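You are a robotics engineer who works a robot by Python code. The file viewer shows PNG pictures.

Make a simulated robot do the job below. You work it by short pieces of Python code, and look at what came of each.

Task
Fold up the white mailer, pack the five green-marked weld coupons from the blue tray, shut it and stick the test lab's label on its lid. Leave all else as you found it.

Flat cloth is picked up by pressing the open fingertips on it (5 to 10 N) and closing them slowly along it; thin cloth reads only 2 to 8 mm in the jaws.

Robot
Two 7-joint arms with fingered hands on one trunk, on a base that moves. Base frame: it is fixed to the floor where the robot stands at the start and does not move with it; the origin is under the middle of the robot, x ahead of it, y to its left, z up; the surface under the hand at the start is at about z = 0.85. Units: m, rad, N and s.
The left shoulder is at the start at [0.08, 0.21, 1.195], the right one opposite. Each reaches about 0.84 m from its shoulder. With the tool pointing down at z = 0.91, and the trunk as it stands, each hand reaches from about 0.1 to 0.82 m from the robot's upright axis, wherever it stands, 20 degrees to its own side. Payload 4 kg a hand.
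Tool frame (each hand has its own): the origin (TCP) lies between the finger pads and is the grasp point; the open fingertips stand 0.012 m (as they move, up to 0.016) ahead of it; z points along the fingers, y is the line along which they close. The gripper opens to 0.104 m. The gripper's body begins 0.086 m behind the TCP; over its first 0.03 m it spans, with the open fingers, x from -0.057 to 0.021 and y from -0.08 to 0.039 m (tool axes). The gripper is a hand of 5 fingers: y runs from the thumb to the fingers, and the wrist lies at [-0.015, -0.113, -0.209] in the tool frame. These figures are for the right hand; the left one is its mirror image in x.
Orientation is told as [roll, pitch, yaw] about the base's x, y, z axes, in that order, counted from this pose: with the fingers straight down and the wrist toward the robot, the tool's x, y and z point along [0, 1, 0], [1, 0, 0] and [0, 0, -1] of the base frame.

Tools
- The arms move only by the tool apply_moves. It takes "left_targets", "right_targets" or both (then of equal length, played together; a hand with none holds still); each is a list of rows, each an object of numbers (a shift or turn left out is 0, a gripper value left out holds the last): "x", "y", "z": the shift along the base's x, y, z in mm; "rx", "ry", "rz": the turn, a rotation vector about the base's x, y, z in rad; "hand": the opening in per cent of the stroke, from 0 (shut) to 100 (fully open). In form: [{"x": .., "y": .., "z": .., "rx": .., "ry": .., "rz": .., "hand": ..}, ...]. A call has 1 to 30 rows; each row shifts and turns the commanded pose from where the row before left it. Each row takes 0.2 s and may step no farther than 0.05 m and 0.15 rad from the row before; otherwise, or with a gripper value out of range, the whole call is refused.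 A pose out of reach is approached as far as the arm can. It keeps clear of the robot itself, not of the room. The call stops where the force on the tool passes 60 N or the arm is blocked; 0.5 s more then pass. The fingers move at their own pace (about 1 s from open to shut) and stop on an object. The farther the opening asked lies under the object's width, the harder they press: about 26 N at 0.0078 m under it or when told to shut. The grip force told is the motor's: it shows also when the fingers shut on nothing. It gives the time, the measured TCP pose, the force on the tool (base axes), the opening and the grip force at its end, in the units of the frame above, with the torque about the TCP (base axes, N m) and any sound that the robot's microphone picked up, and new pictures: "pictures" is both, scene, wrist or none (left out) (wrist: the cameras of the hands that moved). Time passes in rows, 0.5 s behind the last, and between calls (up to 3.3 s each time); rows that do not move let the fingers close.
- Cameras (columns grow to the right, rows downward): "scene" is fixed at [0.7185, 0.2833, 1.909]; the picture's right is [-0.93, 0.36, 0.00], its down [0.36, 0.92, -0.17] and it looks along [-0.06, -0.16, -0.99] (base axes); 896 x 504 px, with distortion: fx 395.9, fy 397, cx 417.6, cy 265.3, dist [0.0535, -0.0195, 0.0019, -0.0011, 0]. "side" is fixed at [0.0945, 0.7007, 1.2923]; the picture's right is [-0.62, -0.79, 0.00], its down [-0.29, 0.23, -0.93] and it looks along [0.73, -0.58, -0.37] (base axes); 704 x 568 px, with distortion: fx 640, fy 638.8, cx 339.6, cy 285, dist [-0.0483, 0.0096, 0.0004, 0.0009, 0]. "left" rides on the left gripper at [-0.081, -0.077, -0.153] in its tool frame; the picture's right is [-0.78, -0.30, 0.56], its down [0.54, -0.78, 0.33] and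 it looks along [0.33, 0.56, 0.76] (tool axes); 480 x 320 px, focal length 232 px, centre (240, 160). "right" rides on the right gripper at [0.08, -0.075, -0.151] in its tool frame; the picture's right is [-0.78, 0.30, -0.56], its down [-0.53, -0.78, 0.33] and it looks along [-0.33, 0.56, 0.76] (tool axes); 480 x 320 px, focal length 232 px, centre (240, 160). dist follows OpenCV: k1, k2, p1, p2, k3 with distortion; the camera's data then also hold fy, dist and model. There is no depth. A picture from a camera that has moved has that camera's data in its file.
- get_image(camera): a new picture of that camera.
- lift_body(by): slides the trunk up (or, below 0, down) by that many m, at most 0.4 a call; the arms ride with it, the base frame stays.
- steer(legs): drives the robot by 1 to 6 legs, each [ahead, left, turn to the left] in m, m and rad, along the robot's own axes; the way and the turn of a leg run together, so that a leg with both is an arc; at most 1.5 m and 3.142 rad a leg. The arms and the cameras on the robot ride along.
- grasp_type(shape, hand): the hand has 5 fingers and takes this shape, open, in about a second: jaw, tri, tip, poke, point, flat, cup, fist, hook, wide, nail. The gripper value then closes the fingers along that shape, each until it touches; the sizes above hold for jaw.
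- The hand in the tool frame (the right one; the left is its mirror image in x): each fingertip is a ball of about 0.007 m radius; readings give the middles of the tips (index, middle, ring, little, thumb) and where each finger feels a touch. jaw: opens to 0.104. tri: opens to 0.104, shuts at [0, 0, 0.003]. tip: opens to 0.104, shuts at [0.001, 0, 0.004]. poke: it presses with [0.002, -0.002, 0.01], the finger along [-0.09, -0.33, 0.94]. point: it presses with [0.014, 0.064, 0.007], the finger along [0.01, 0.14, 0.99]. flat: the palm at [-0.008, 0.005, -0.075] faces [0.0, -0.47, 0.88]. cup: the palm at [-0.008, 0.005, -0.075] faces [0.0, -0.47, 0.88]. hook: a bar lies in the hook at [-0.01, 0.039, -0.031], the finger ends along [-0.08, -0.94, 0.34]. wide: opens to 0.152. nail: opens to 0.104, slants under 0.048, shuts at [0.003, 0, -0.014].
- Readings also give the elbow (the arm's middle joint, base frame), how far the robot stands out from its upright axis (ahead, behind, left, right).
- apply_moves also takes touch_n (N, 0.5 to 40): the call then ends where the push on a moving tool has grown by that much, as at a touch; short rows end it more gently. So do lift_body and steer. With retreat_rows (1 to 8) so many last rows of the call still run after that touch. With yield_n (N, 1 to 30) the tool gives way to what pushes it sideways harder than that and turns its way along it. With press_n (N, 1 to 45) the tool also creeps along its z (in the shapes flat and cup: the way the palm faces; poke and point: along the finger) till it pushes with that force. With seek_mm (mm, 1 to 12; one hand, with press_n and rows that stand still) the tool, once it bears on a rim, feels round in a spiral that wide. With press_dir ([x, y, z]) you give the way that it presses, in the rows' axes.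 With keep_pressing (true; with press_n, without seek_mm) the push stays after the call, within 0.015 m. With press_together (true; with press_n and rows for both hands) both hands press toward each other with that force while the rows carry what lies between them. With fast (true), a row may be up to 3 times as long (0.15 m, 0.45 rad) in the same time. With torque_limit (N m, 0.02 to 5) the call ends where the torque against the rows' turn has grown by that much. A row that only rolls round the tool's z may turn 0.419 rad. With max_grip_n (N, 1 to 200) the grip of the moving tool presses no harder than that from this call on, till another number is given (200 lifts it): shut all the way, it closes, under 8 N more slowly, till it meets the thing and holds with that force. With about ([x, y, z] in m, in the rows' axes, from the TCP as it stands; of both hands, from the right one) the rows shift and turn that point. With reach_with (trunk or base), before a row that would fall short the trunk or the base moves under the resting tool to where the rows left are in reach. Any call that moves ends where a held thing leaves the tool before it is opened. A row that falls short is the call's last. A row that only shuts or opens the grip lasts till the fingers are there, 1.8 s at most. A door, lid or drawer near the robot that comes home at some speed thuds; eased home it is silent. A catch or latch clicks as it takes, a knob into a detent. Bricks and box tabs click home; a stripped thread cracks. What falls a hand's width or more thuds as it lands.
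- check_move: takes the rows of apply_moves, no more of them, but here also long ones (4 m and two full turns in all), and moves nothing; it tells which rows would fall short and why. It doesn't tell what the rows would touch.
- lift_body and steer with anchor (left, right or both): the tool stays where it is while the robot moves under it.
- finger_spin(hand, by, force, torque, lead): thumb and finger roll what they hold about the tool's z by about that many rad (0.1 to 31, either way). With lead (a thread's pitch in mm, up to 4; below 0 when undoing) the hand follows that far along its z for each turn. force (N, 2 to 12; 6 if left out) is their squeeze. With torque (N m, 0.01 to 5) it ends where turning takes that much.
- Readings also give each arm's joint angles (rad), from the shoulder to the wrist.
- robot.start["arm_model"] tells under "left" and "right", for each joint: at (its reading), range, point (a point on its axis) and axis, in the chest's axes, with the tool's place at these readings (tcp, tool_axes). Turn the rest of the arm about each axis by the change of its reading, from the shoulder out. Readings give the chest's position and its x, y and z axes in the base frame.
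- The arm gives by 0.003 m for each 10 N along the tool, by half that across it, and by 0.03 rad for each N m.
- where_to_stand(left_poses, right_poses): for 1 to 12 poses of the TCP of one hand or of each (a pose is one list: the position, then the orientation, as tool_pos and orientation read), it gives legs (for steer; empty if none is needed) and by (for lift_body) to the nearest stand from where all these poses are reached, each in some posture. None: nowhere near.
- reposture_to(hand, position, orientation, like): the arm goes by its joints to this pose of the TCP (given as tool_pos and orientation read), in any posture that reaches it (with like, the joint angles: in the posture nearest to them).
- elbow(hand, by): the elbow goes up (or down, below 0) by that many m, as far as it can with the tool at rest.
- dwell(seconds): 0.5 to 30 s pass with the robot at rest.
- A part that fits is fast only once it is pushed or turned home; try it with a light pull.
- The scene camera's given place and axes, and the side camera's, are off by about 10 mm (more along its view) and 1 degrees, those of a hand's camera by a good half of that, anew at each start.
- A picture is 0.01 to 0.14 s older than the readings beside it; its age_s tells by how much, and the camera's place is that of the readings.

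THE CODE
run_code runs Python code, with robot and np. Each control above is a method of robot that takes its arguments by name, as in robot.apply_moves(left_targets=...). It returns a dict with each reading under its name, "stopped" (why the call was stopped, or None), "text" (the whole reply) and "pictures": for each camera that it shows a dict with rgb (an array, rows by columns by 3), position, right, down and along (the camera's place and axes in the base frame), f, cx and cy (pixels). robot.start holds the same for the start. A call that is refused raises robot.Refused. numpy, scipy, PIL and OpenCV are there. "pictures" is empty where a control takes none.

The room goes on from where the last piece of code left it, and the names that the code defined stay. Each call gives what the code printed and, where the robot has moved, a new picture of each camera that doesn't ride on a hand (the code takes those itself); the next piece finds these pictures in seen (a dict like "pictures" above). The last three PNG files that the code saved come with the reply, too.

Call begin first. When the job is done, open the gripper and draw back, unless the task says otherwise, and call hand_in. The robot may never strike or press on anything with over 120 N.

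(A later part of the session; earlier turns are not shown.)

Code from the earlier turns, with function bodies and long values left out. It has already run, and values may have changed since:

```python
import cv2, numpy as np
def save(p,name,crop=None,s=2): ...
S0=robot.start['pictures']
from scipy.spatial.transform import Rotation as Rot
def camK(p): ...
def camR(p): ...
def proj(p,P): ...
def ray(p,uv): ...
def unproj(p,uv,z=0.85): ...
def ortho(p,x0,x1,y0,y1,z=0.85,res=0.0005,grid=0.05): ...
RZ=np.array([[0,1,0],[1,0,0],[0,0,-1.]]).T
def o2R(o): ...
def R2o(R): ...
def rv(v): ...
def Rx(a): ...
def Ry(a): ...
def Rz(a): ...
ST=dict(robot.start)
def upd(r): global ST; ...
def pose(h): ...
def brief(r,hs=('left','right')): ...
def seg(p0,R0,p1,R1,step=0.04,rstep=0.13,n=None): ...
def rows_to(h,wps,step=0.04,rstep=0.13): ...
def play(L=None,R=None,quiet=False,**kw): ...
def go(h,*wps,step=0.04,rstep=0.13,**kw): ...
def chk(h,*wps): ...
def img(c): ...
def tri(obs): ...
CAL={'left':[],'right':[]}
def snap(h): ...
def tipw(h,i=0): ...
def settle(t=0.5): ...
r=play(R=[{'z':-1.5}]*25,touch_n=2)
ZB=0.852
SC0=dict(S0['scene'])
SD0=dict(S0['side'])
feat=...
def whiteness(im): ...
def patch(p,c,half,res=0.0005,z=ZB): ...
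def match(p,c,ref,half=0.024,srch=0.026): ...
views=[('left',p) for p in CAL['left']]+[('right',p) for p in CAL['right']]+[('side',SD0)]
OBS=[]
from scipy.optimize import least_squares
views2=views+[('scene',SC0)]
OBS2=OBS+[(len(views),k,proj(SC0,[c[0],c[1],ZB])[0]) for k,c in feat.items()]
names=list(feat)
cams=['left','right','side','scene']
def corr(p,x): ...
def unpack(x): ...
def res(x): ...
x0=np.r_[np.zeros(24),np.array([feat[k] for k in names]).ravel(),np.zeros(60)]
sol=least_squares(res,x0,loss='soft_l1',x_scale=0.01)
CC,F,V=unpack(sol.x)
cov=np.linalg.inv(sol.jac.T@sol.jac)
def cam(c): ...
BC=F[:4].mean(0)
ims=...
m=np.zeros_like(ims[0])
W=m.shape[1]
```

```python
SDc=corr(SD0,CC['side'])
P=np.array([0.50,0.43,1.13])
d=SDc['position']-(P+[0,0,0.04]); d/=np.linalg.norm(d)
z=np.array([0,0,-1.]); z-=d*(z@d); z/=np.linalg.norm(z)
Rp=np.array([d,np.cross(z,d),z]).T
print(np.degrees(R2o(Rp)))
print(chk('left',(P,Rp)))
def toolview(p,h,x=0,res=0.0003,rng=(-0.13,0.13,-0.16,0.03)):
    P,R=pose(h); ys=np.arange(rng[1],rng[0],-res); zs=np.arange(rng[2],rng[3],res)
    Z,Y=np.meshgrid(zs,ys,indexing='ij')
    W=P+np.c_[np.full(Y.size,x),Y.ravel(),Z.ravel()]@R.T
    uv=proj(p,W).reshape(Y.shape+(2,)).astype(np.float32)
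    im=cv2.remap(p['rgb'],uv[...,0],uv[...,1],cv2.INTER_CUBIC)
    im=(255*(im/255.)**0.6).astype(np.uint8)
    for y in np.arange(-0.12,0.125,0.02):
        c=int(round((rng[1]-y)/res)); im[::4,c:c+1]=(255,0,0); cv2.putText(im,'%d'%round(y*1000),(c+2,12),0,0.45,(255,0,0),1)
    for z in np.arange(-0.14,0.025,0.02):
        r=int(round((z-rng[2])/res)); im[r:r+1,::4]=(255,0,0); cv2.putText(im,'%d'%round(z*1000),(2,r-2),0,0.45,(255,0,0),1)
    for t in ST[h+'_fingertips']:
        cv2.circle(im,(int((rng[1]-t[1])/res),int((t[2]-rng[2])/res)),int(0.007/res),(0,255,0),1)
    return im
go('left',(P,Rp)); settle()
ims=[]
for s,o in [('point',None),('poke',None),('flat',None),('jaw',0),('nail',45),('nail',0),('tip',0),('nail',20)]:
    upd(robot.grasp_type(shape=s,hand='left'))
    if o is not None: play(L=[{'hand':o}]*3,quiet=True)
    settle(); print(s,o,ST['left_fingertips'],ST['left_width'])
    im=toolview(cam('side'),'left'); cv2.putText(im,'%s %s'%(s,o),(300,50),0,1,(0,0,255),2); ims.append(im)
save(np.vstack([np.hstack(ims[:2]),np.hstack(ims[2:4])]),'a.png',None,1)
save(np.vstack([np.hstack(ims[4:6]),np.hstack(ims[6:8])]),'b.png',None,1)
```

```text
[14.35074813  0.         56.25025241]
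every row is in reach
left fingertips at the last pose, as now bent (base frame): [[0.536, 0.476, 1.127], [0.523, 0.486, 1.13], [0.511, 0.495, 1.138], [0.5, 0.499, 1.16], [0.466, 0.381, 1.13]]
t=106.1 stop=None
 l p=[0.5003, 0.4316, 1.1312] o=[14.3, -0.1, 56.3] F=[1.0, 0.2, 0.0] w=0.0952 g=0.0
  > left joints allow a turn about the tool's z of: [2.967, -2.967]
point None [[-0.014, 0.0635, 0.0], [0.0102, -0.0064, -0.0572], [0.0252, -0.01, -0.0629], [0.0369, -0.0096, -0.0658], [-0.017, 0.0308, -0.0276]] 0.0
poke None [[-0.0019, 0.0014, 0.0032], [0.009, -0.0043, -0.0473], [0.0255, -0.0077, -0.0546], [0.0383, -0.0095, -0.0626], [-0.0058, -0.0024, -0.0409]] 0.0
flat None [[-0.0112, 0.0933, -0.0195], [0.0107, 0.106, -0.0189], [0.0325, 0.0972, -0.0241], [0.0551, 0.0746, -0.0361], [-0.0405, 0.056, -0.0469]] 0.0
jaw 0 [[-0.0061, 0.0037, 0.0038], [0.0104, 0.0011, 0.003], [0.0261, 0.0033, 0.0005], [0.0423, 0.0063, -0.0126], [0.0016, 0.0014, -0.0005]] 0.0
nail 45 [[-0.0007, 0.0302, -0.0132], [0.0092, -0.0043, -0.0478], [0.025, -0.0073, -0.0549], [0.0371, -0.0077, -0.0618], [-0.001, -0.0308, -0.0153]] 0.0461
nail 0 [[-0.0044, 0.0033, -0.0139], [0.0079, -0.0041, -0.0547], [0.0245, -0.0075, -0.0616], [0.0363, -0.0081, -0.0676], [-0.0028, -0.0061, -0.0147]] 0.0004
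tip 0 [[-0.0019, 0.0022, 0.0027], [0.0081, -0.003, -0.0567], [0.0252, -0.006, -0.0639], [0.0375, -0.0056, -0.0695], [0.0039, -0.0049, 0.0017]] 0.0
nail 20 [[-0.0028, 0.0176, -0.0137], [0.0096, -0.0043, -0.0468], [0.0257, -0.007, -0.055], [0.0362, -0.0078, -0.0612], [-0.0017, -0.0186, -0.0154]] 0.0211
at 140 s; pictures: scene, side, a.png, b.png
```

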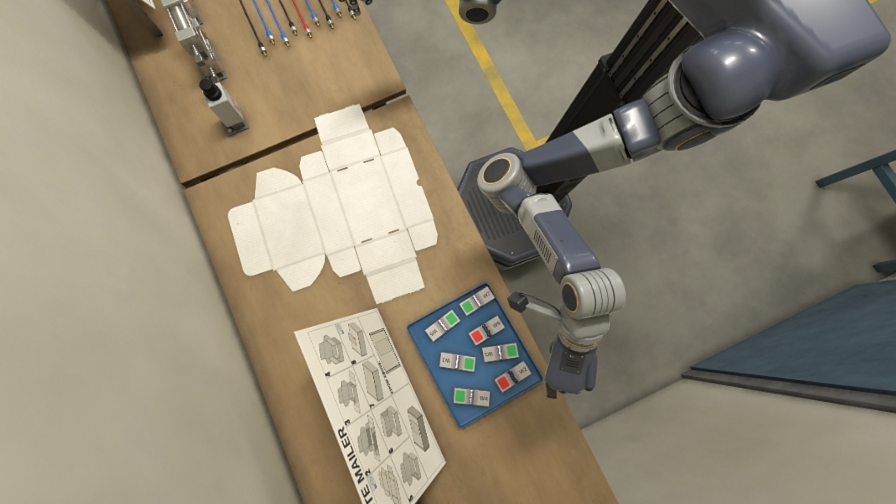

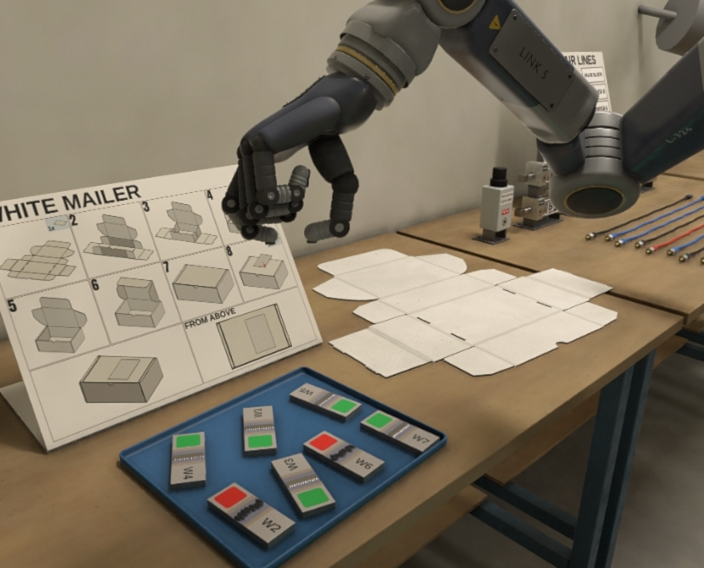

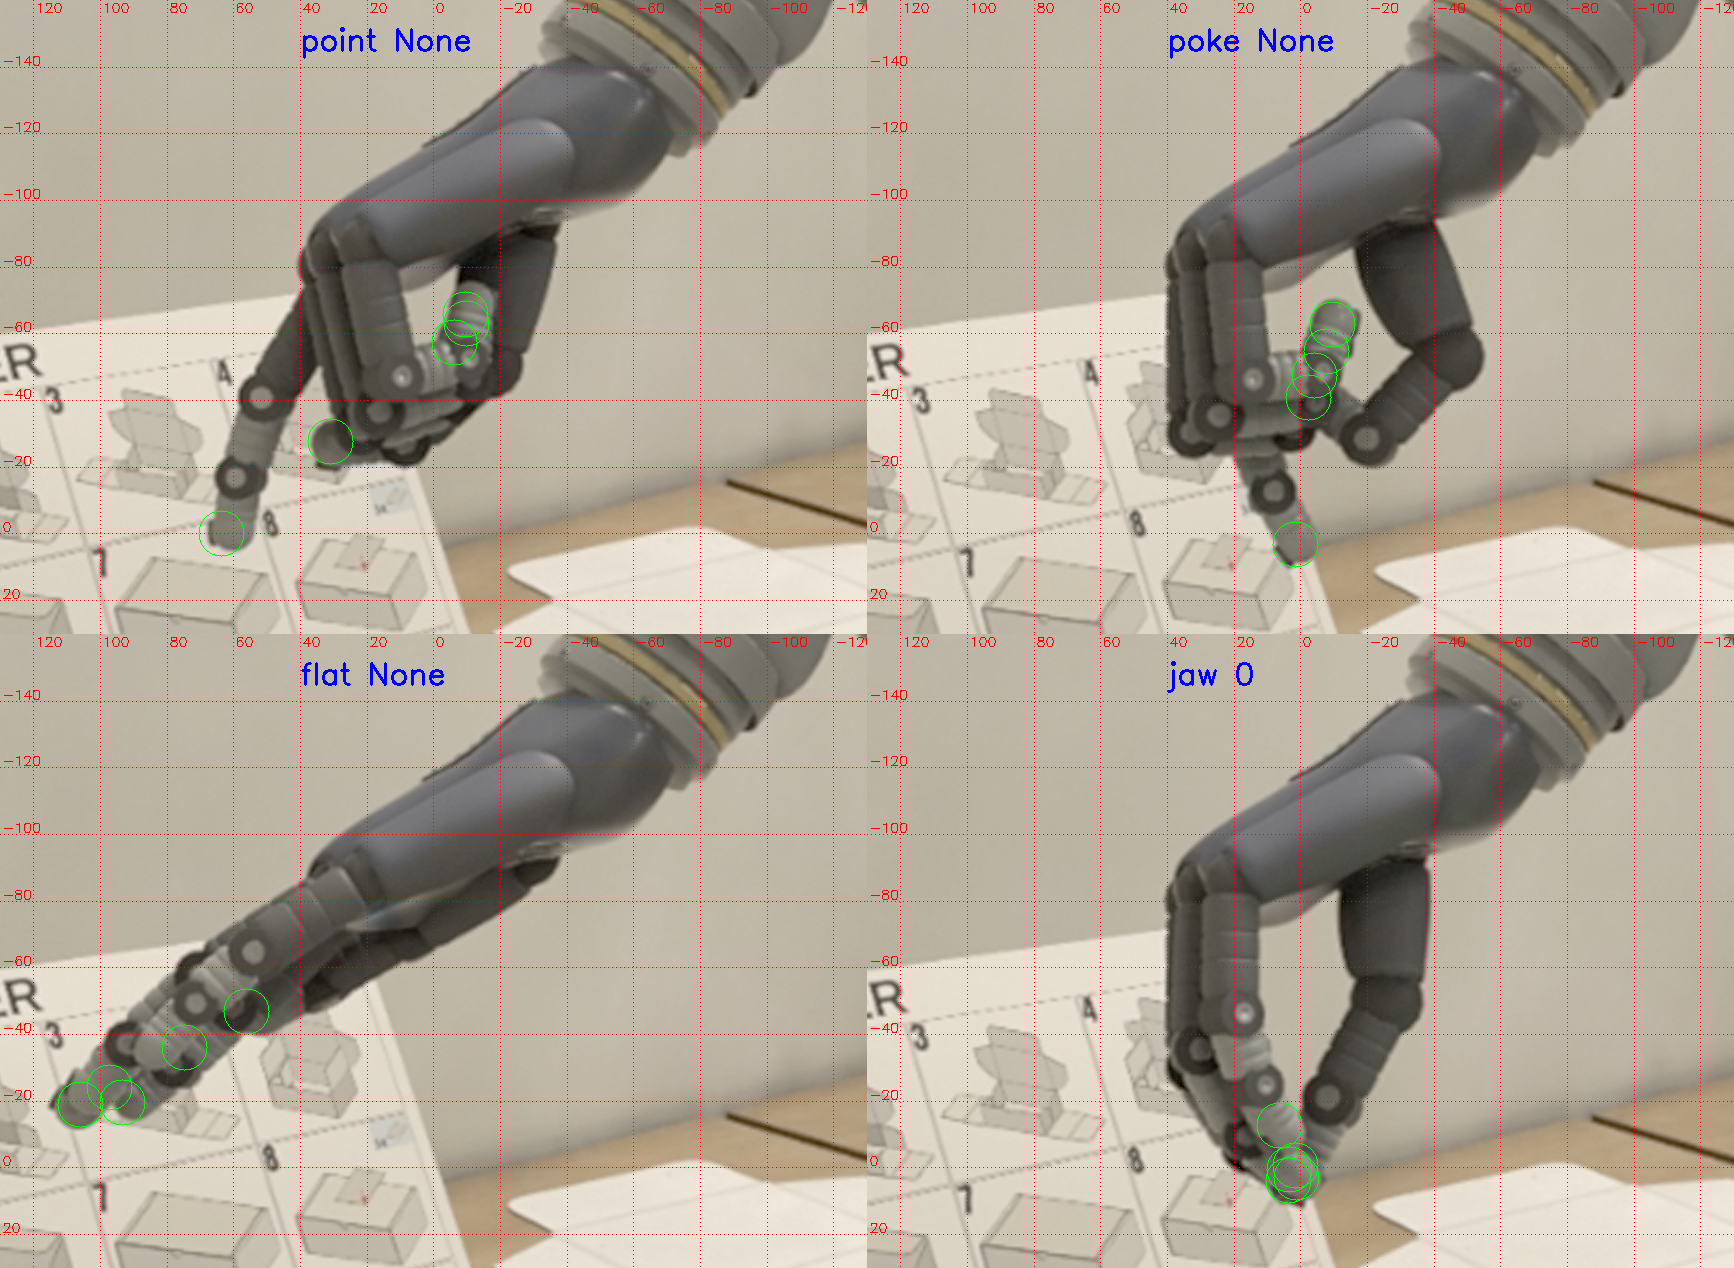

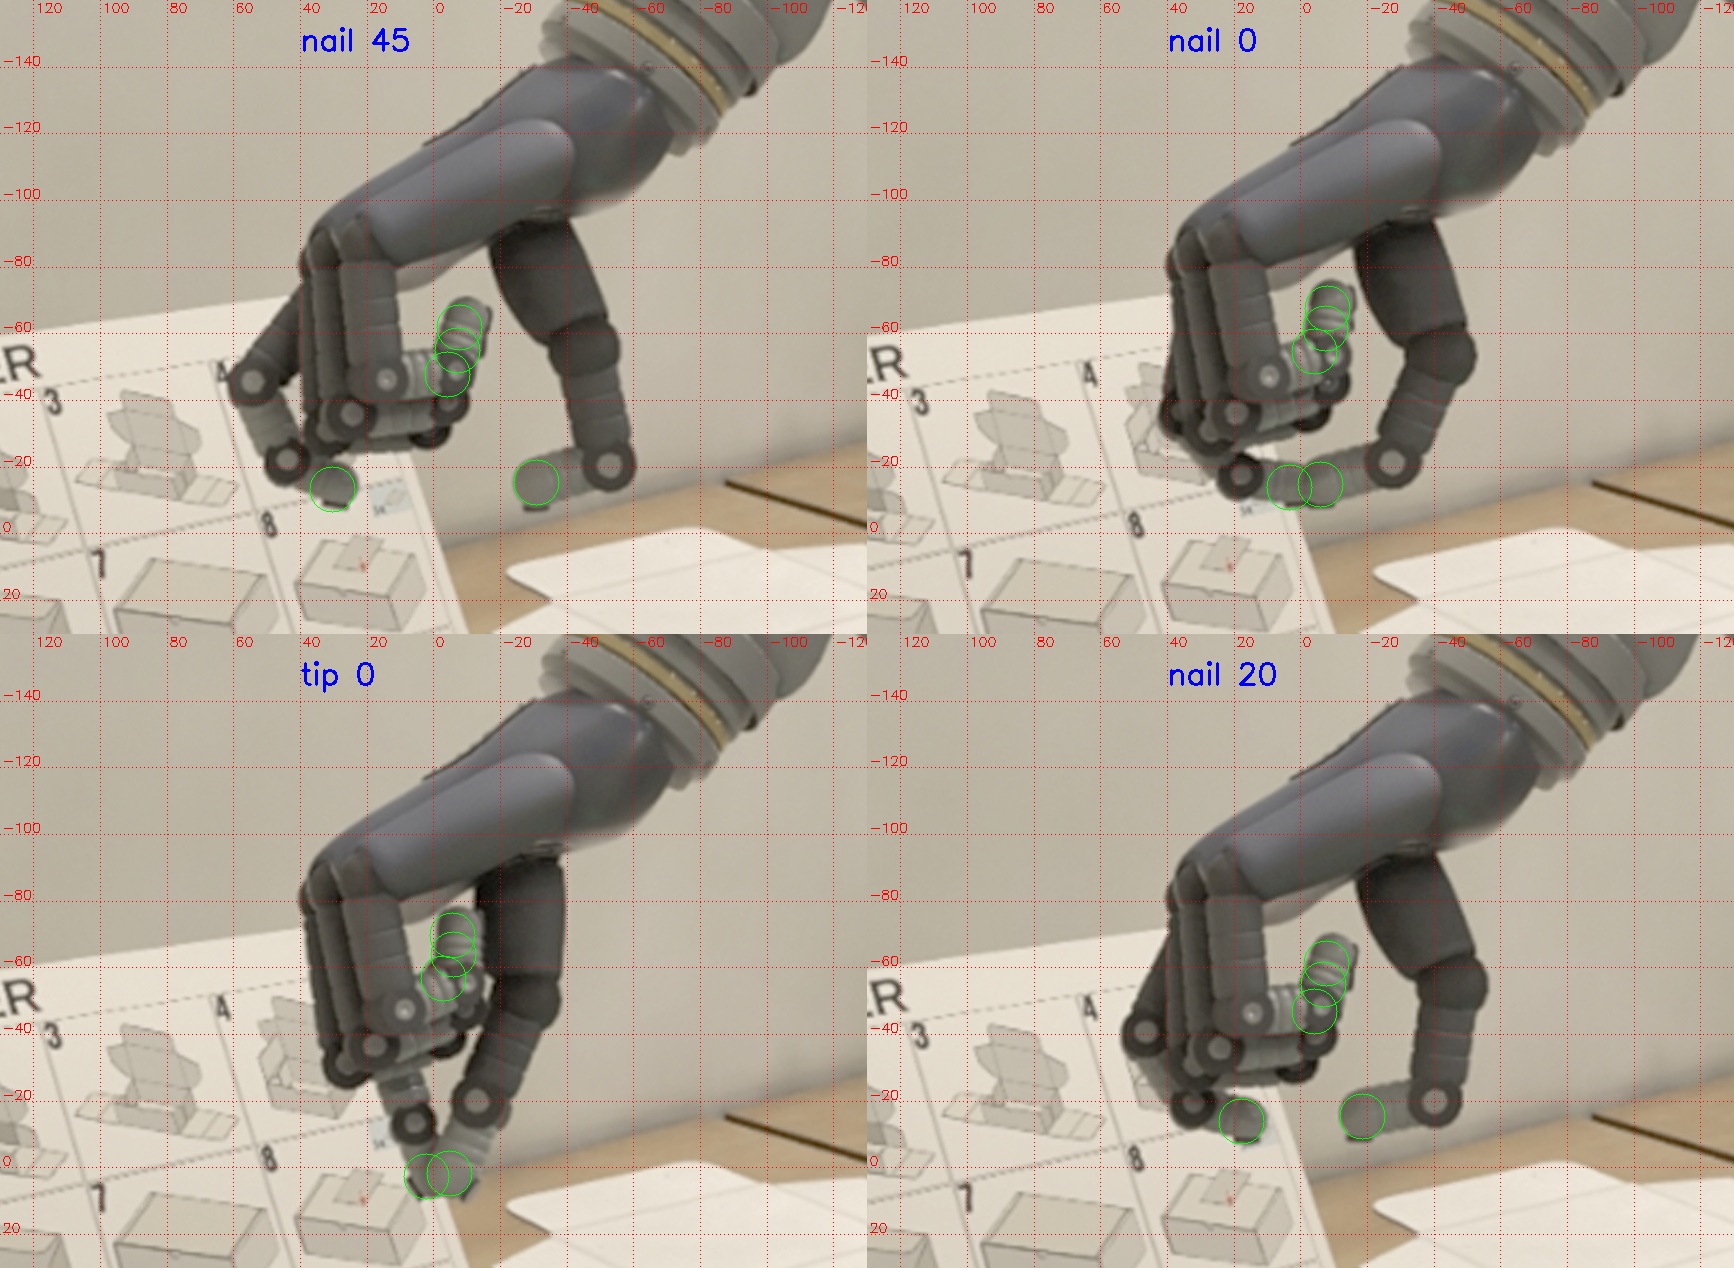

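```python
upd(robot.grasp_type(shape='jaw',hand='left')); play(L=[{'hand':0}]*2,quiet=True)
go('left',([0.55,0.25,1.15],Rz(-20)@Ry(-10)@RZ),quiet=True)
A_,B_=0.0743,0.1155
def T4(R=np.eye(3),t=(0,0,0)):
    T=np.eye(4);T[:3,:3]=R;T[:3,3]=t;return T
def ap(T,P): return np.atleast_2d(P)@T[:3,:3].T+T[:3,3]
# panel frames: x out from the hinge, y along the hinge, z the inner face
def rect(l,w): return [(0,-w),(l,-w),(l,w),(0,w)]
def ear(s): return [(0,s*0.002),(0.071,s*0.003),(0.071,s*0.062),(0.047,s*0.0765),(0,s*0.079)]
def dust(s): return [(0,s*0.003),(0.018,s*0.009),(0.034,s*0.019),(0.052,s*0.037),(0.072,s*0.063),(0.072,s*0.113),(0,s*0.138)]
PAN={'base':(None,None,None,[(-A_,-B_),(A_,-B_),(A_,B_),(-A_,B_)]),
 'F':('base',(-A_,0),180,rect(0.081,0.113)),'B':('base',(A_,0),0,rect(0.0815,0.113)),
 'eFL':('F',(0,-0.113),-90,ear(1)),'eFR':('F',(0,0.113),90,ear(-1)),
 'eBL':('B',(0,0.113),90,ear(-1)),'eBR':('B',(0,-0.113),-90,ear(1)),
 'L':('base',(0,B_),90,rect(0.0815,0.0755)),'R':('base',(0,-B_),-90,rect(0.0815,0.0755)),
 'sL':('L',(0.0815,0),0,rect(0.0075,0.0685)),'sR':('R',(0.0815,0),0,rect(0.0075,0.0685)),
 'iL':('sL',(0.0075,0),0,rect(0.079,0.0685)),'iR':('sR',(0.0075,0),0,rect(0.079,0.0685)),
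 'lid':('B',(0.0815,0),0,rect(0.144,0.105)),'dL':('lid',(0,0.105),90,dust(-1)),'dR':('lid',(0,-0.105),-90,dust(1)),
 'T':('lid',(0.144,0),0,[(0,-0.0995),(0.06,-0.0995),(0.071,-0.094),(0.076,-0.083),(0.076,0.083),(0.071,0.094),(0.06,0.0995),(0,0.0995)])}
BX=dict(x=0.7245,y=-0.1175,yaw=-1.55,z=0.8515,roll=0.,pitch=0.,**{k:0. for k in PAN if k!='base'})
def frames(s):
    Fm={'base':T4(Rz(s['yaw'])@Ry(s['pitch'])@Rx(s['roll']),(s['x'],s['y'],s['z']))}
    for k,(par,o,d,poly) in PAN.items():
        if par: Fm[k]=Fm[par]@T4(Rz(d)@Ry(-s[k]),(o[0],o[1],0))
    return Fm
def polys(s):
    Fm=frames(s); return {k:ap(Fm[k],np.c_[np.array(PAN[k][3]),np.zeros(len(PAN[k][3]))]) for k in PAN}
def bw(u,v,w=0,s=None):
    s=s or BX; return np.array([s['x'],s['y'],0.85])+Rz(s['yaw'])@np.array([u,v,w])
def wb(P,s=None):
    s=s or BX; return Rz(s['yaw']).T@(np.array(P)-[s['x'],s['y'],0.85])
def over(p,s=None,size=800,crop=None,draw=True,pts=None,margin=25):
    s=s or BX; PP=polys(s); Hh,W=p['rgb'].shape[:2]
    if crop is None:
        if W==480: crop=(0,0,480,320)
        else:
            uv=proj(p,np.vstack(list(PP.values()))); c=(uv.max(0)+uv.min(0))/2; hw=max((uv.max(0)-uv.min(0))/2*[1,1.0])+margin
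            crop=(int(c[0]-hw),int(c[1]-hw*(1 if W==896 else 0.8)),int(c[0]+hw),int(c[1]+hw*(1 if W==896 else 0.8)))
    k=size/(crop[3]-crop[1])
    M=np.array([[k,0,-k*crop[0]],[0,k,-k*crop[1]]])
    im=cv2.warpAffine(p['rgb'],M,(int((crop[2]-crop[0])*k),size),flags=cv2.INTER_CUBIC)
    if draw:
        for n,Q in PP.items():
            for a,b in zip(Q,np.roll(Q,-1,0)):
                m=max(2,int(np.linalg.norm(a-b)/0.005)); uv=(proj(p,a+(b-a)*np.linspace(0,1,m)[:,None])-crop[:2])*k
                for q in uv:
                    if abs(q).max()<5000: cv2.circle(im,(int(round(q[0])),int(round(q[1]))),1,(255,0,0),-1)
    if pts is not None:
        for q in (proj(p,pts)-crop[:2])*k: cv2.circle(im,(int(round(q[0])),int(round(q[1]))),4,(0,200,0),1)
    return im
IM={}
def look(hs=('left','right'),draw=True,new=True,size=760):
    if new:
        for c in ('scene','side')+tuple(hs): IM[c]=cam(c)
    save(np.hstack([over(IM[c],draw=draw,size=size) for c in ('scene','side')]),'a.png',None,1)
    if hs: save(np.hstack([over(IM[c],draw=draw,size=600) for c in hs]),'b.png',None,1)
look()
for yaw in (-45,-60,-75,-90):
    print(yaw,chk('left',(bw(0.03,0.04,0.05),Rz(yaw)@Ry(-5)@RZ))[:200])
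```

```text
-45 every row is in reach
left fingertips at the last pose, as now bent (base frame): [[0.75, -0.082, 0.898], [0.76, -0.068, 0.9], [0.778, -0.061, 0.899], [0.789, -0.051, 0.912], [0.768, -0.088, 0.905]]
-60 every row is in reach
left fingertips at the last pose, as now bent (base frame): [[0.75, -0.081, 0.898], [0.763, -0.069, 0.9], [0.782, -0.068, 0.899], [0.795, -0.061, 0.912], [0.765, -0.091, 0.905]]
-75 every row is in reach
left fingertips at the last pose, as now bent (base frame): [[0.749, -0.079, 0.898], [0.765, -0.072, 0.9], [0.783, -0.075, 0.899], [0.798, -0.072, 0.912], [0.761, -0.093, 0.905]]
-90 left hand would fall short: row 1 (row 1: joint 4 at its end (1 is at the shoulder); short by 0.012 m and 0.035 rad; the last pose is in reach with the trunk moved by -0.05 m; with reach_with the robo
at 150 s; pictures: scene, side, a.png, b.png
```

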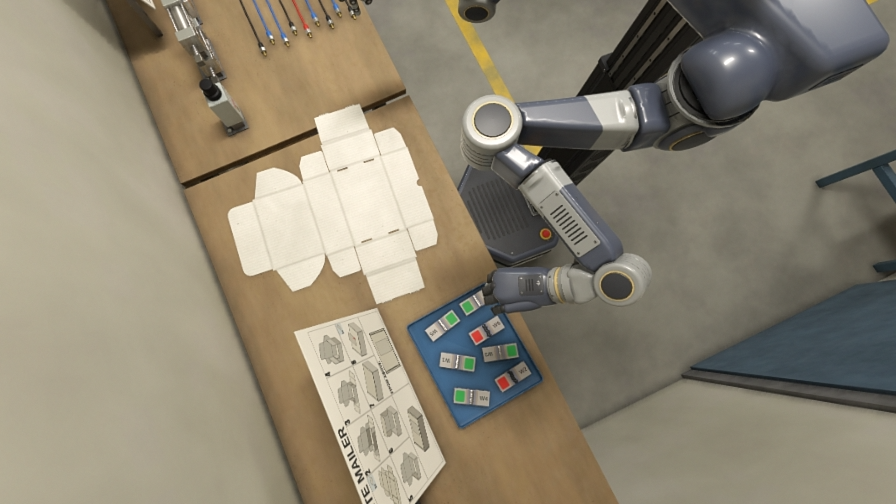

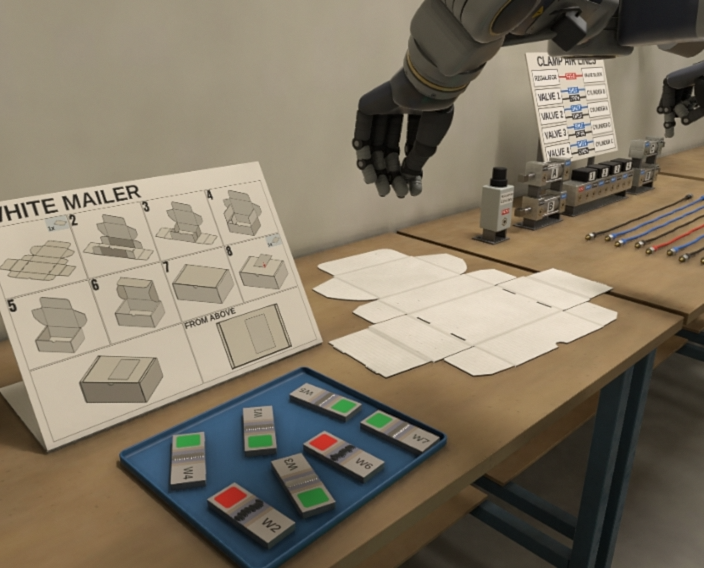

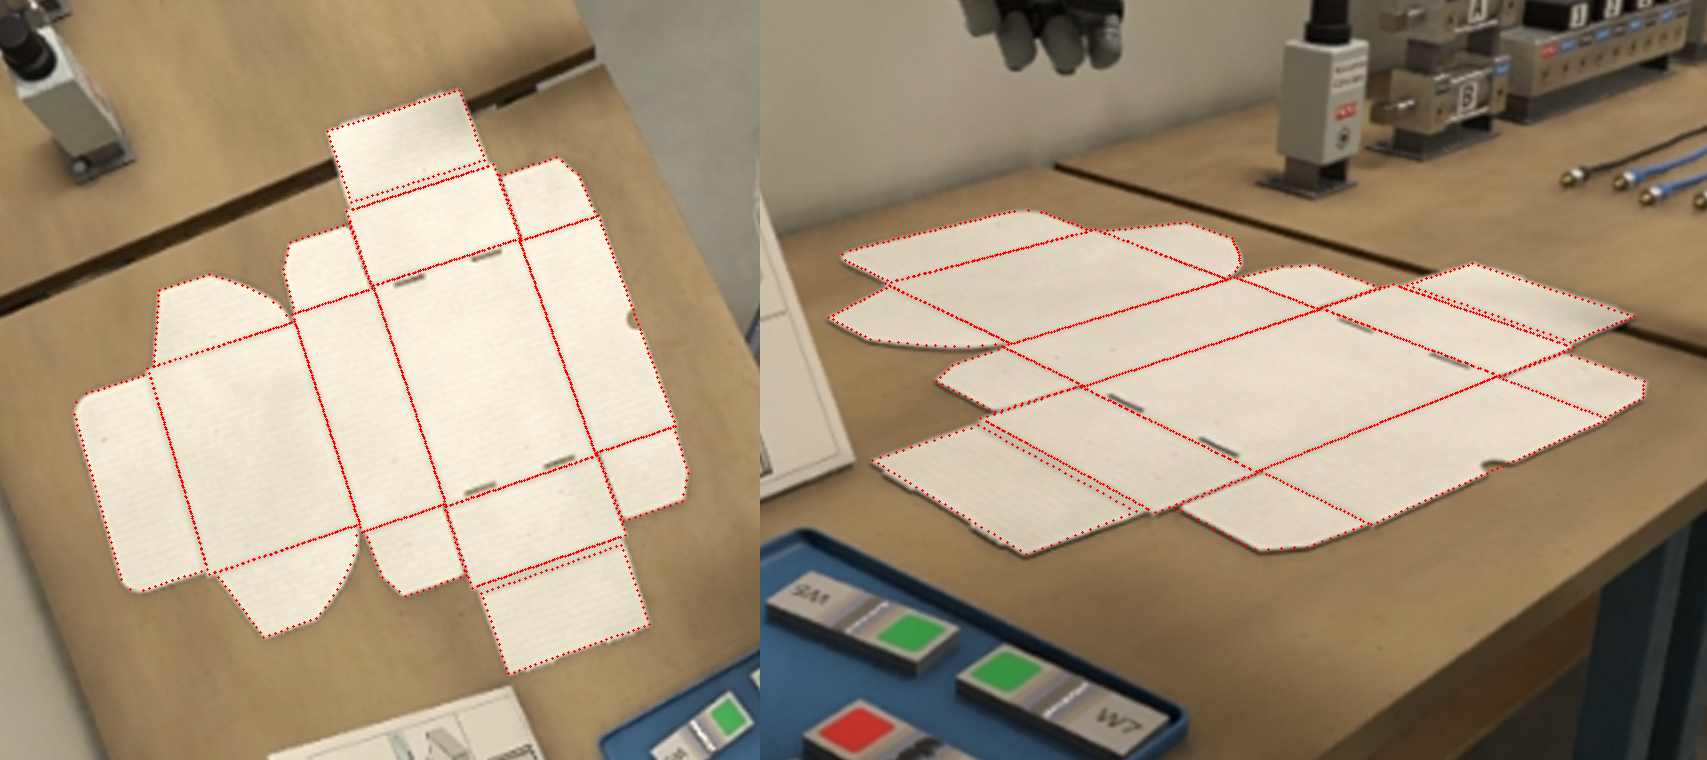

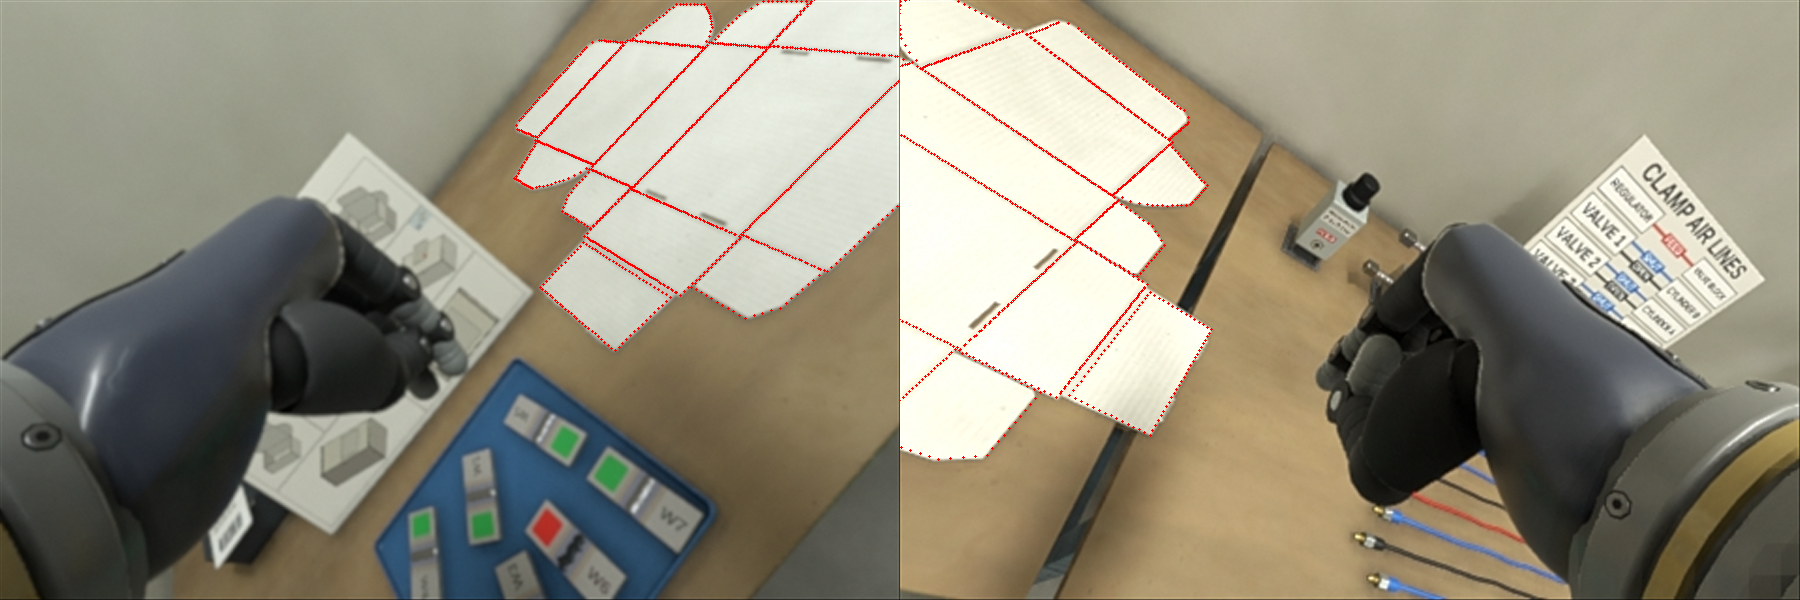

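```python
AM=robot.start['arm_model']
def chest():
    return T4(np.array(ST['chest axes']).T,ST['chest position'])
def fk(h,q,C=None):
    m=AM[h]; T=np.eye(4); pts=[]
    for i in range(7):
        a=np.array(m['axis'][i]); a=a/np.linalg.norm(a); p=np.array(m['point'][i]); pts.append(ap(T,p)[0])
        R=rv(a*(q[i]-m['at'][i])); T=T@T4(R,p-R@p)
    T=T@T4(np.array(m['tool_axes']).T,m['tcp'])
    C=chest() if C is None else C
    return C@T,ap(C,np.array(pts))
for h in ('left','right'):
    T,pts=fk(h,ST[h+'_joint angles']); print(T[:3,3],pose(h)[0],np.degrees(Rot.from_matrix(T[:3,:3]@pose(h)[1].T).magnitude()),pts[3],ST[h+'_elbow'],ST[h+'_joint angles'])
def ik(h,P,R,q0=None,out=0.25,C=None):
    rg=np.array(AM[h]['range']); s=1 if h=='left' else -1
    C=chest() if C is None else C
    if q0 is None: q0=np.array([0.3,0.8,-0.6,1.3,0,-1.0,0])
    q0=np.clip(q0,rg[:,0]+0.02,rg[:,1]-0.02)
    def f(q):
        T,pts=fk(h,q,C); mid=(pts[1]+pts[5])/2; e=pts[3]-mid; e/=np.linalg.norm(e)+1e-9
        pref=np.array([0,s*np.sin(out*np.pi),-np.cos(out*np.pi)])
        lim=np.maximum(0,np.abs(q-rg.mean(1))-(np.ptp(rg,axis=1)/2-0.3))
        return np.r_[(T[:3,3]-P)*1000,Rot.from_matrix(T[:3,:3]@R.T).as_rotvec()*200,(e-pref)*0.5,lim*2]
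    so=least_squares(f,q0,bounds=(rg[:,0],rg[:,1]),max_nfev=60)
    return so.x,np.linalg.norm(so.fun[:6]),fk(h,so.x,C)[1][3]
P=bw(0.03,0.04,0.10);R=Rz(-60)@Ry(-5)@RZ
q,e,el=ik('left',P,R); print(np.round(q,2),e,el)
```

```text
[0.54741939 0.24960911 1.15193586] [0.5506 0.2495 1.1511] 0.246216002264999 [0.50068714 0.02687951 1.32269239] [0.5031, 0.0263, 1.3201] [-0.206, 1.501, 1.55, 2.007, -0.768, -2.016, -1.951]
[ 0.59571832 -0.41752958  1.15197343] [ 0.5978 -0.4184  1.1505] 0.22293727503911792 [ 0.29819161 -0.41987289  1.07655327] [0.3008, -0.4213, 1.0758] [0.836, 0.534, -0.424, 2.103, 0.487, -1.74, -0.077]
[ 0.2   0.89 -0.85  0.83  1.14 -0.98 -0.83] 0.010215313161677994 [0.42914329 0.16713547 1.14495149]
at 150 s; pictures: none, as the robot has not moved
```

```python
def repost(h,P,R,out=0.25,q0=None):
    q,e,el=ik(h,np.array(P,float),R,out=out,q0=q0); print('ik',np.round(q,2),round(e,2),np.round(el,3))
    r=upd(robot.reposture_to(hand=h,position=[float(v) for v in P],orientation=[float(v) for v in R2o(R)],like=[float(v) for v in q])); brief(r,[h]); print(r[h+'_joint angles'],r[h+'_elbow']); return r
repost('left',[0.62,0.05,1.10],Rz(-40)@Ry(-15)@RZ)
```

```text
ik [ 1.02  0.6  -1.04  1.94  0.94 -1.31 -0.32] 0.01 [0.281 0.254 1.091]
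t=157.3 stop=None
 l p=[0.619, 0.0503, 1.0999] o=[0.0, -15.1, -40.0] F=[0.2, 1.1, -0.1] w=0.0 g=25.8
[1.161, 0.784, -1.29, 1.946, 1.033, -1.136, -0.202] [0.2776, 0.3038, 1.1308]
at 157 s; pictures: scene, side
```

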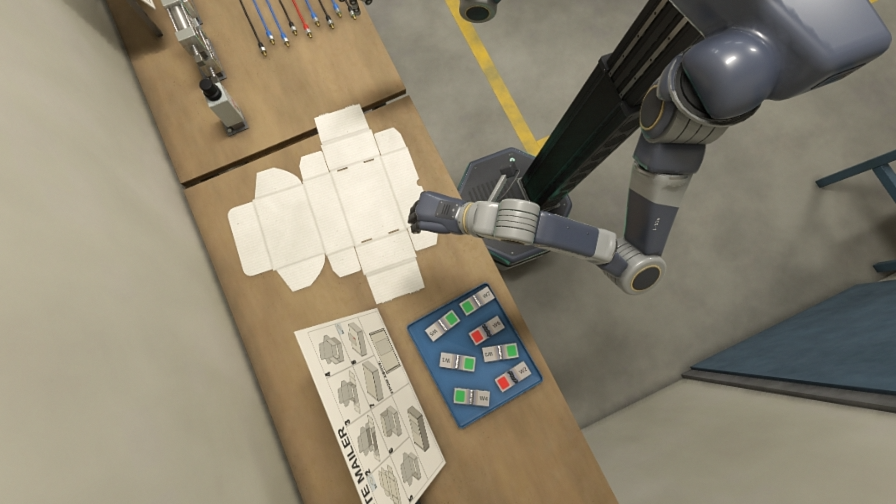

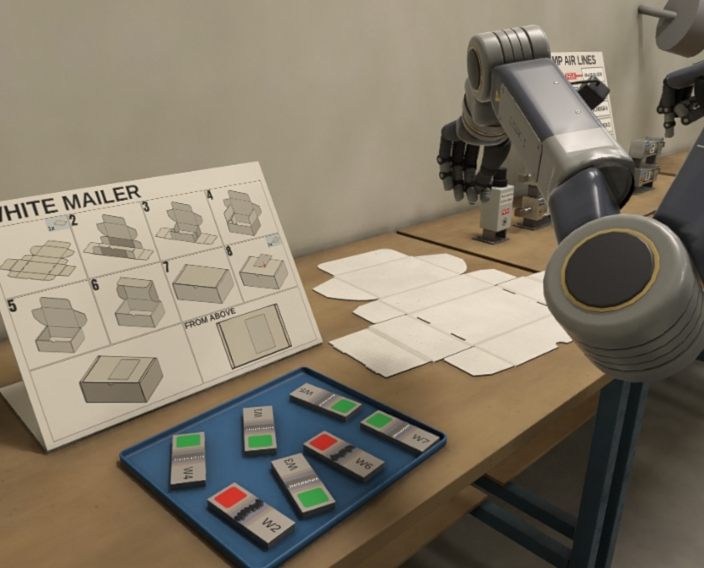

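```python
def fine(h,P,R=None,n=2,tol=0.0008):
    for i in range(n):
        settle(); p,Rc=pose(h)
        if np.linalg.norm(p-P)<tol and (R is None or Rot.from_matrix(R@Rc.T).magnitude()<0.01): return
        go(h,(P,R),quiet=True)
    settle()
def RB(yaw=0,pitch=0,roll=0): return Rz(BX['yaw']+yaw)@Ry(pitch)@Rx(roll)@RZ
def info(h):
    p,R=pose(h); print(h,'tcp(box)',np.round(wb(p),4),'tips',[np.round(wb(tipw(h,i)),4).tolist() for i in (0,1,4)],'F',ST[h+'_contact_force'])
go('left',(bw(0.03,0.055,0.10),RB(-55,-8)),(bw(0.03,0.055,0.03),),quiet=True)
r=play(L=[{'z':-1.5}]*20,touch_n=4)
r=play(L=[{'z':0.}]*6,press_n=10,keep_pressing=True); info('left')
upd(robot.grasp_type(shape='nail',hand='right')); play(R=[{'hand':45}]*3,quiet=True); settle()
print(ST['right_fingertips'])
th=np.array(ST['right_fingertips'][4])
Rn=RB(0,-4)
P=bw(-A_-0.081-0.014,-0.06,0.018)-Rn@th
print(chk('right',(P+[0,0,0.08],Rn),(P,Rn))[:200])
go('right',(P+[0,0,0.08],Rn),(P,Rn)); fine('right',P,Rn); info('right'); print(ST['right_elbow'])
look()
```

```text
t=162.8 stop=stopped in row 15 (left hand): the force on the tool changed by as much as was asked; the commanded pose now lies on the row's line, as far along as the tool got
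 l p=[0.7576, -0.0644, 0.8617] o=[-0.3, -7.9, -56.5] F=[0.4, 0.1, 0.1] w=0.0 g=25.8
  > left joints allow a turn about the tool's z of: [0.349, -0.175]
  > stopped in row 15 (left hand): the force on the tool changed by as much as was asked; the commanded pose now lies on the row's line, as far along as the tool got
t=164.1 stop=None
 l p=[0.7584, -0.066, 0.8604] o=[-0.3, -8.3, -56.5] F=[-1.7, -0.6, 10.8] w=0.0 g=26.3
  > left_mean force: [-0.88, -0.5, 8.53]
  > left_still pressing with: 10
  > left_touch: [[-0.0082, 0.0011, 0.0015], -, -, -, -]
  > right_mean force: [0.22, -0.16, -0.06]
  > left joints allow a turn about the tool's z of: [0.349, -0.175]
left tcp(box) [0.0325 0.0524 0.0104] tips [[0.027, 0.0511, 0.01], [0.0393, 0.0618, 0.0112], [0.0431, 0.0408, 0.0174]] F [-1.7, -0.6, 10.8]
[[0.0008, 0.0309, -0.0149], [-0.0098, -0.0037, -0.047], [-0.0252, -0.007, -0.0547], [-0.0358, -0.0081, -0.0607], [0.0013, -0.0306, -0.0151]]
every row is in reach
right fingertips at the last pose, as now bent (base frame): [[0.614, -0.175, 0.871], [0.578, -0.184, 0.902], [0.574, -0.2, 0.91], [0.572, -0.211, 0.915], [0.553, -0.173, 0.868]]
t=170.6 stop=None
 r p=[0.5821, -0.1772, 0.8556] o=[-0.1, -3.9, -1.5] F=[-0.5, -0.2, 0.3] w=0.046 g=0.0
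  > left_still pressing with: 10
  > left_touch: [[-0.0075, 0.001, 0.002], -, -, -, -]
  > right joints allow a turn about the tool's z of: [2.443, -3.84]
right tcp(box) [-0.139  -0.0604  0.0051] tips [[-0.1092, -0.0595, 0.0221], [-0.1459, -0.0701, 0.0517], [-0.1706, -0.0591, 0.0181]] F [0.2, -0.7, 0.1]
[0.1878, -0.3202, 1.0462]
at 173 s; pictures: scene, side, a.png, b.png
```

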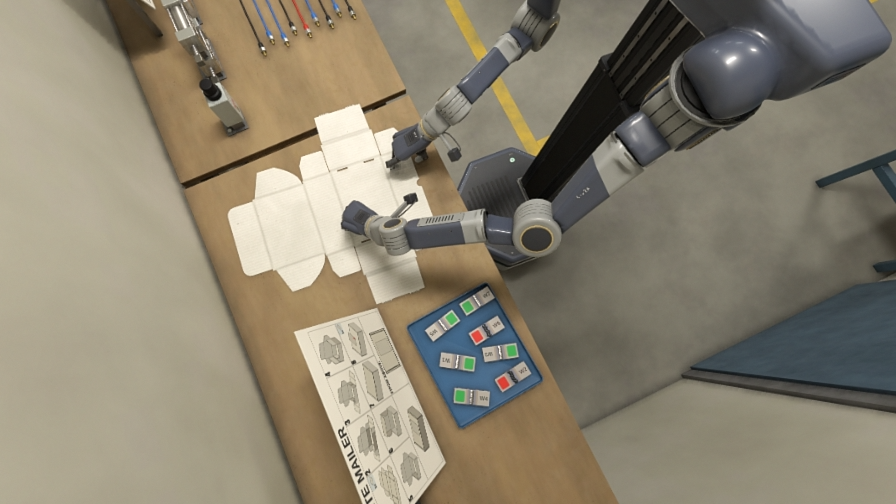

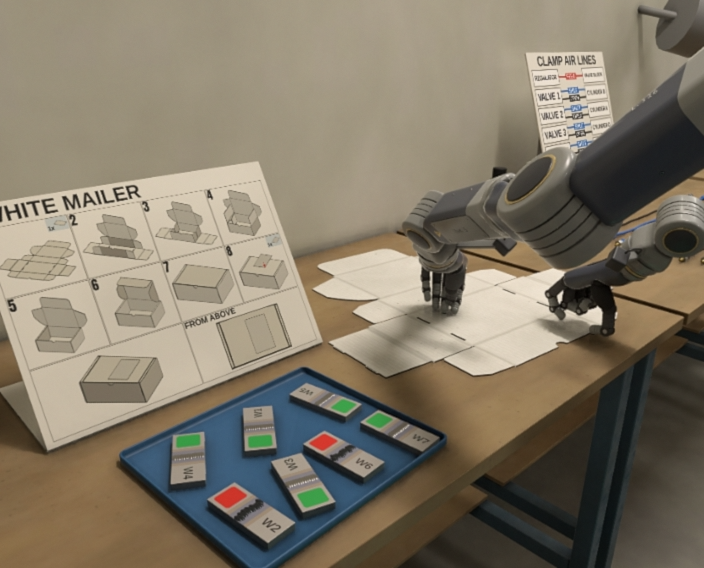

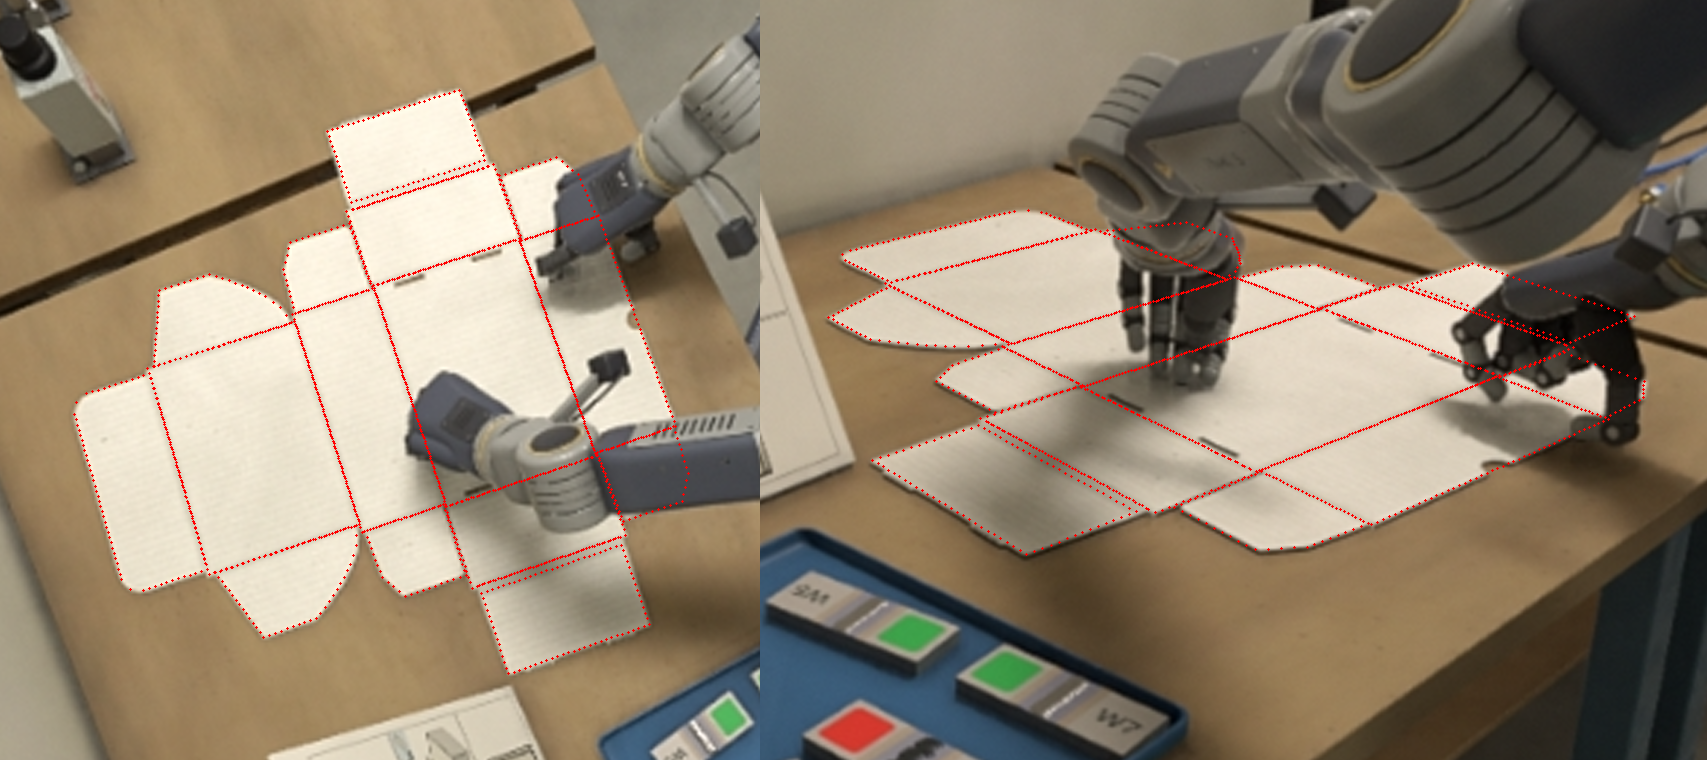

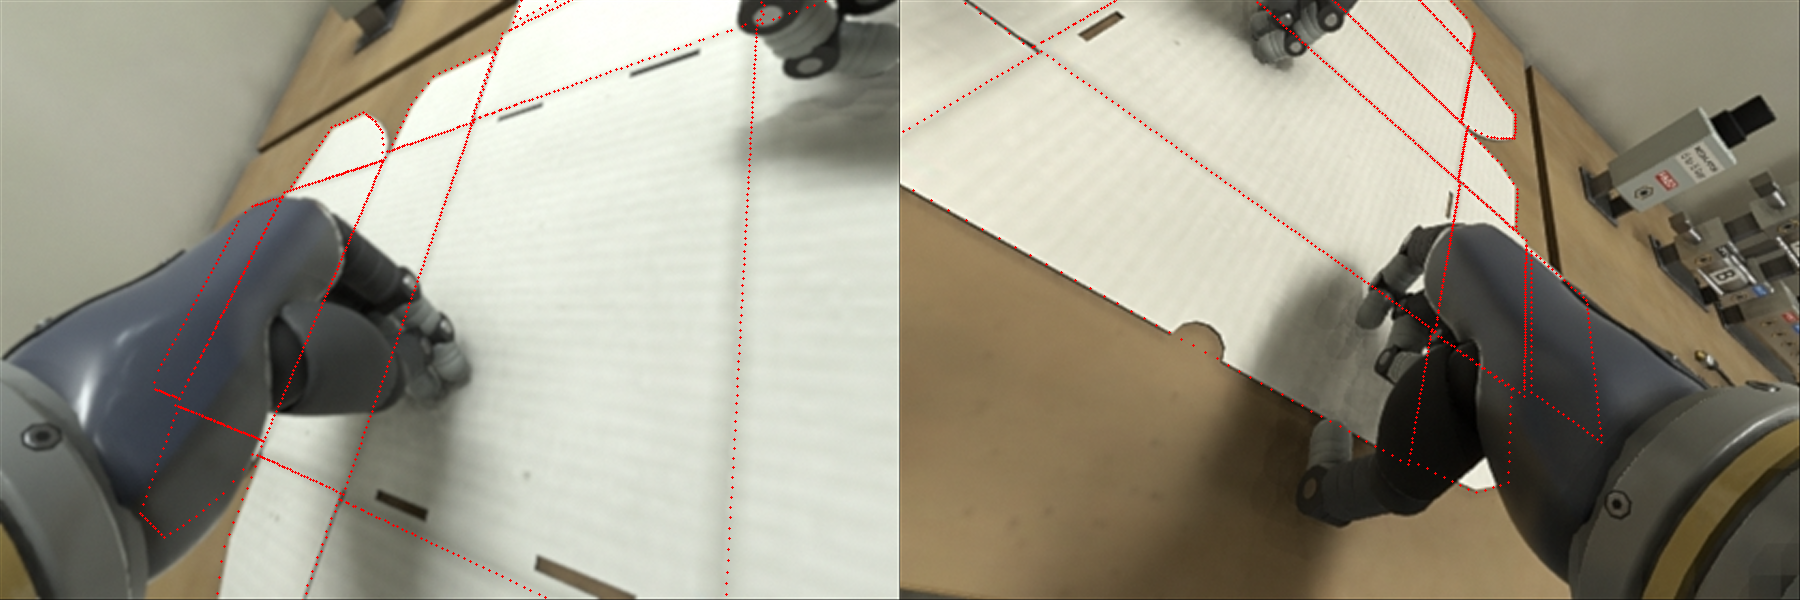

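```python
def bd(du=0,dv=0,dw=0):
    d=Rz(BX['yaw'])@np.array([du,dv,dw],float); return dict(x=float(d[0]),y=float(d[1]),z=float(d[2]))
def rd(h,n=3):
    r=play(**{h[0].upper():[{'x':0.}]*n},quiet=True)
    print(h[0],'tcp',np.round(wb(pose(h)[0])*1000,1),'idx',np.round(wb(tipw(h,0))*1000,1),'th',np.round(wb(tipw(h,4))*1000,1),'F',r.get(h+'_mean force'),r.get(h+'_touch'))
    return r
r=play(R=[{'z':-1.}]*16,touch_n=2); rd('right')
for i in range(7):
    play(R=[bd(1)]*2,quiet=True); rd('right')
look(('right',))
```

```text
t=176.2 stop=stopped in row 12 (right hand): the force on the tool changed by as much as was asked; the commanded pose now lies on the row's line, as far along as the tool got
 r p=[0.5867, -0.1753, 0.8456] o=[-0.2, -4.4, -1.5] F=[-0.4, 0.0, 0.3] w=0.046 g=0.0
  > left_still pressing with: 10
  > left_touch: [[-0.0076, 0.0014, 0.0023], -, -, -, -]
  > right_touch: [-, -, -, -, [-0.0017, -0.0271, -0.0063]]
  > right joints allow a turn about the tool's z of: [2.443, -3.665]
  > stopped in row 12 (right hand): the force on the tool changed by as much as was asked; the commanded pose now lies on the row's line, as far along as the tool got
r tcp [-136.9  -58.8   -3.6] idx [-107.2  -58.    13.6] th [-168.5  -57.5    9.1] F [0.44, 0.09, 1.22] [None, None, None, None, [-0.0024, -0.0276, -0.0059]]
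r tcp [-136.2  -60.    -4.1] idx [-106.5  -59.2   13. ] th [-167.9  -58.7    8.7] F [-1.11, 0.05, 3.93] [None, None, None, None, [-0.0026, -0.027, -0.0064]]
r tcp [-133.4  -61.8   -3.6] idx [-103.6  -61.    13.5] th [-165.6  -60.4    8. ] F [-1.8, 0.03, 4.36] [None, None, None, None, [-0.0019, -0.0271, -0.0054]]
r tcp [-130.8  -61.3   -4.1] idx [-101.1  -60.4   13. ] th [-162.7  -60.5    8.4] F [-0.97, 0.24, 3.3] [None, None, None, None, [-0.0015, -0.0269, -0.0054]]
r tcp [-129.6  -60.6   -2.7] idx [-99.8 -59.8  14.4] th [-163.3  -59.9    9.1] F [-3.41, 0.28, 4.12] [None, None, None, None, [-0.0005, -0.027, -0.0067]]
r tcp [-129.   -60.5   -3. ] idx [-99.2 -59.6  14.1] th [-160.5  -59.5    9.9] F [-5.59, -0.45, 4.91] [None, None, None, None, [-0.001, -0.026, -0.0071]]
r tcp [-127.7  -61.8   -3.1] idx [-97.9 -60.9  13.9] th [-159.1  -60.9   10.2] F [-6.9, -1.52, 4.47] [None, None, None, None, [-0.0018, -0.026, -0.0065]]
r tcp [-125.9  -60.1   -5.3] idx [-96.1 -59.3  11.7] th [-157.3  -59.2    8. ] F [-6.64, -1.57, 5.09] [None, None, None, None, [-0.0012, -0.0263, -0.0071]]
at 187 s; pictures: scene, side, a.png, b.png
```

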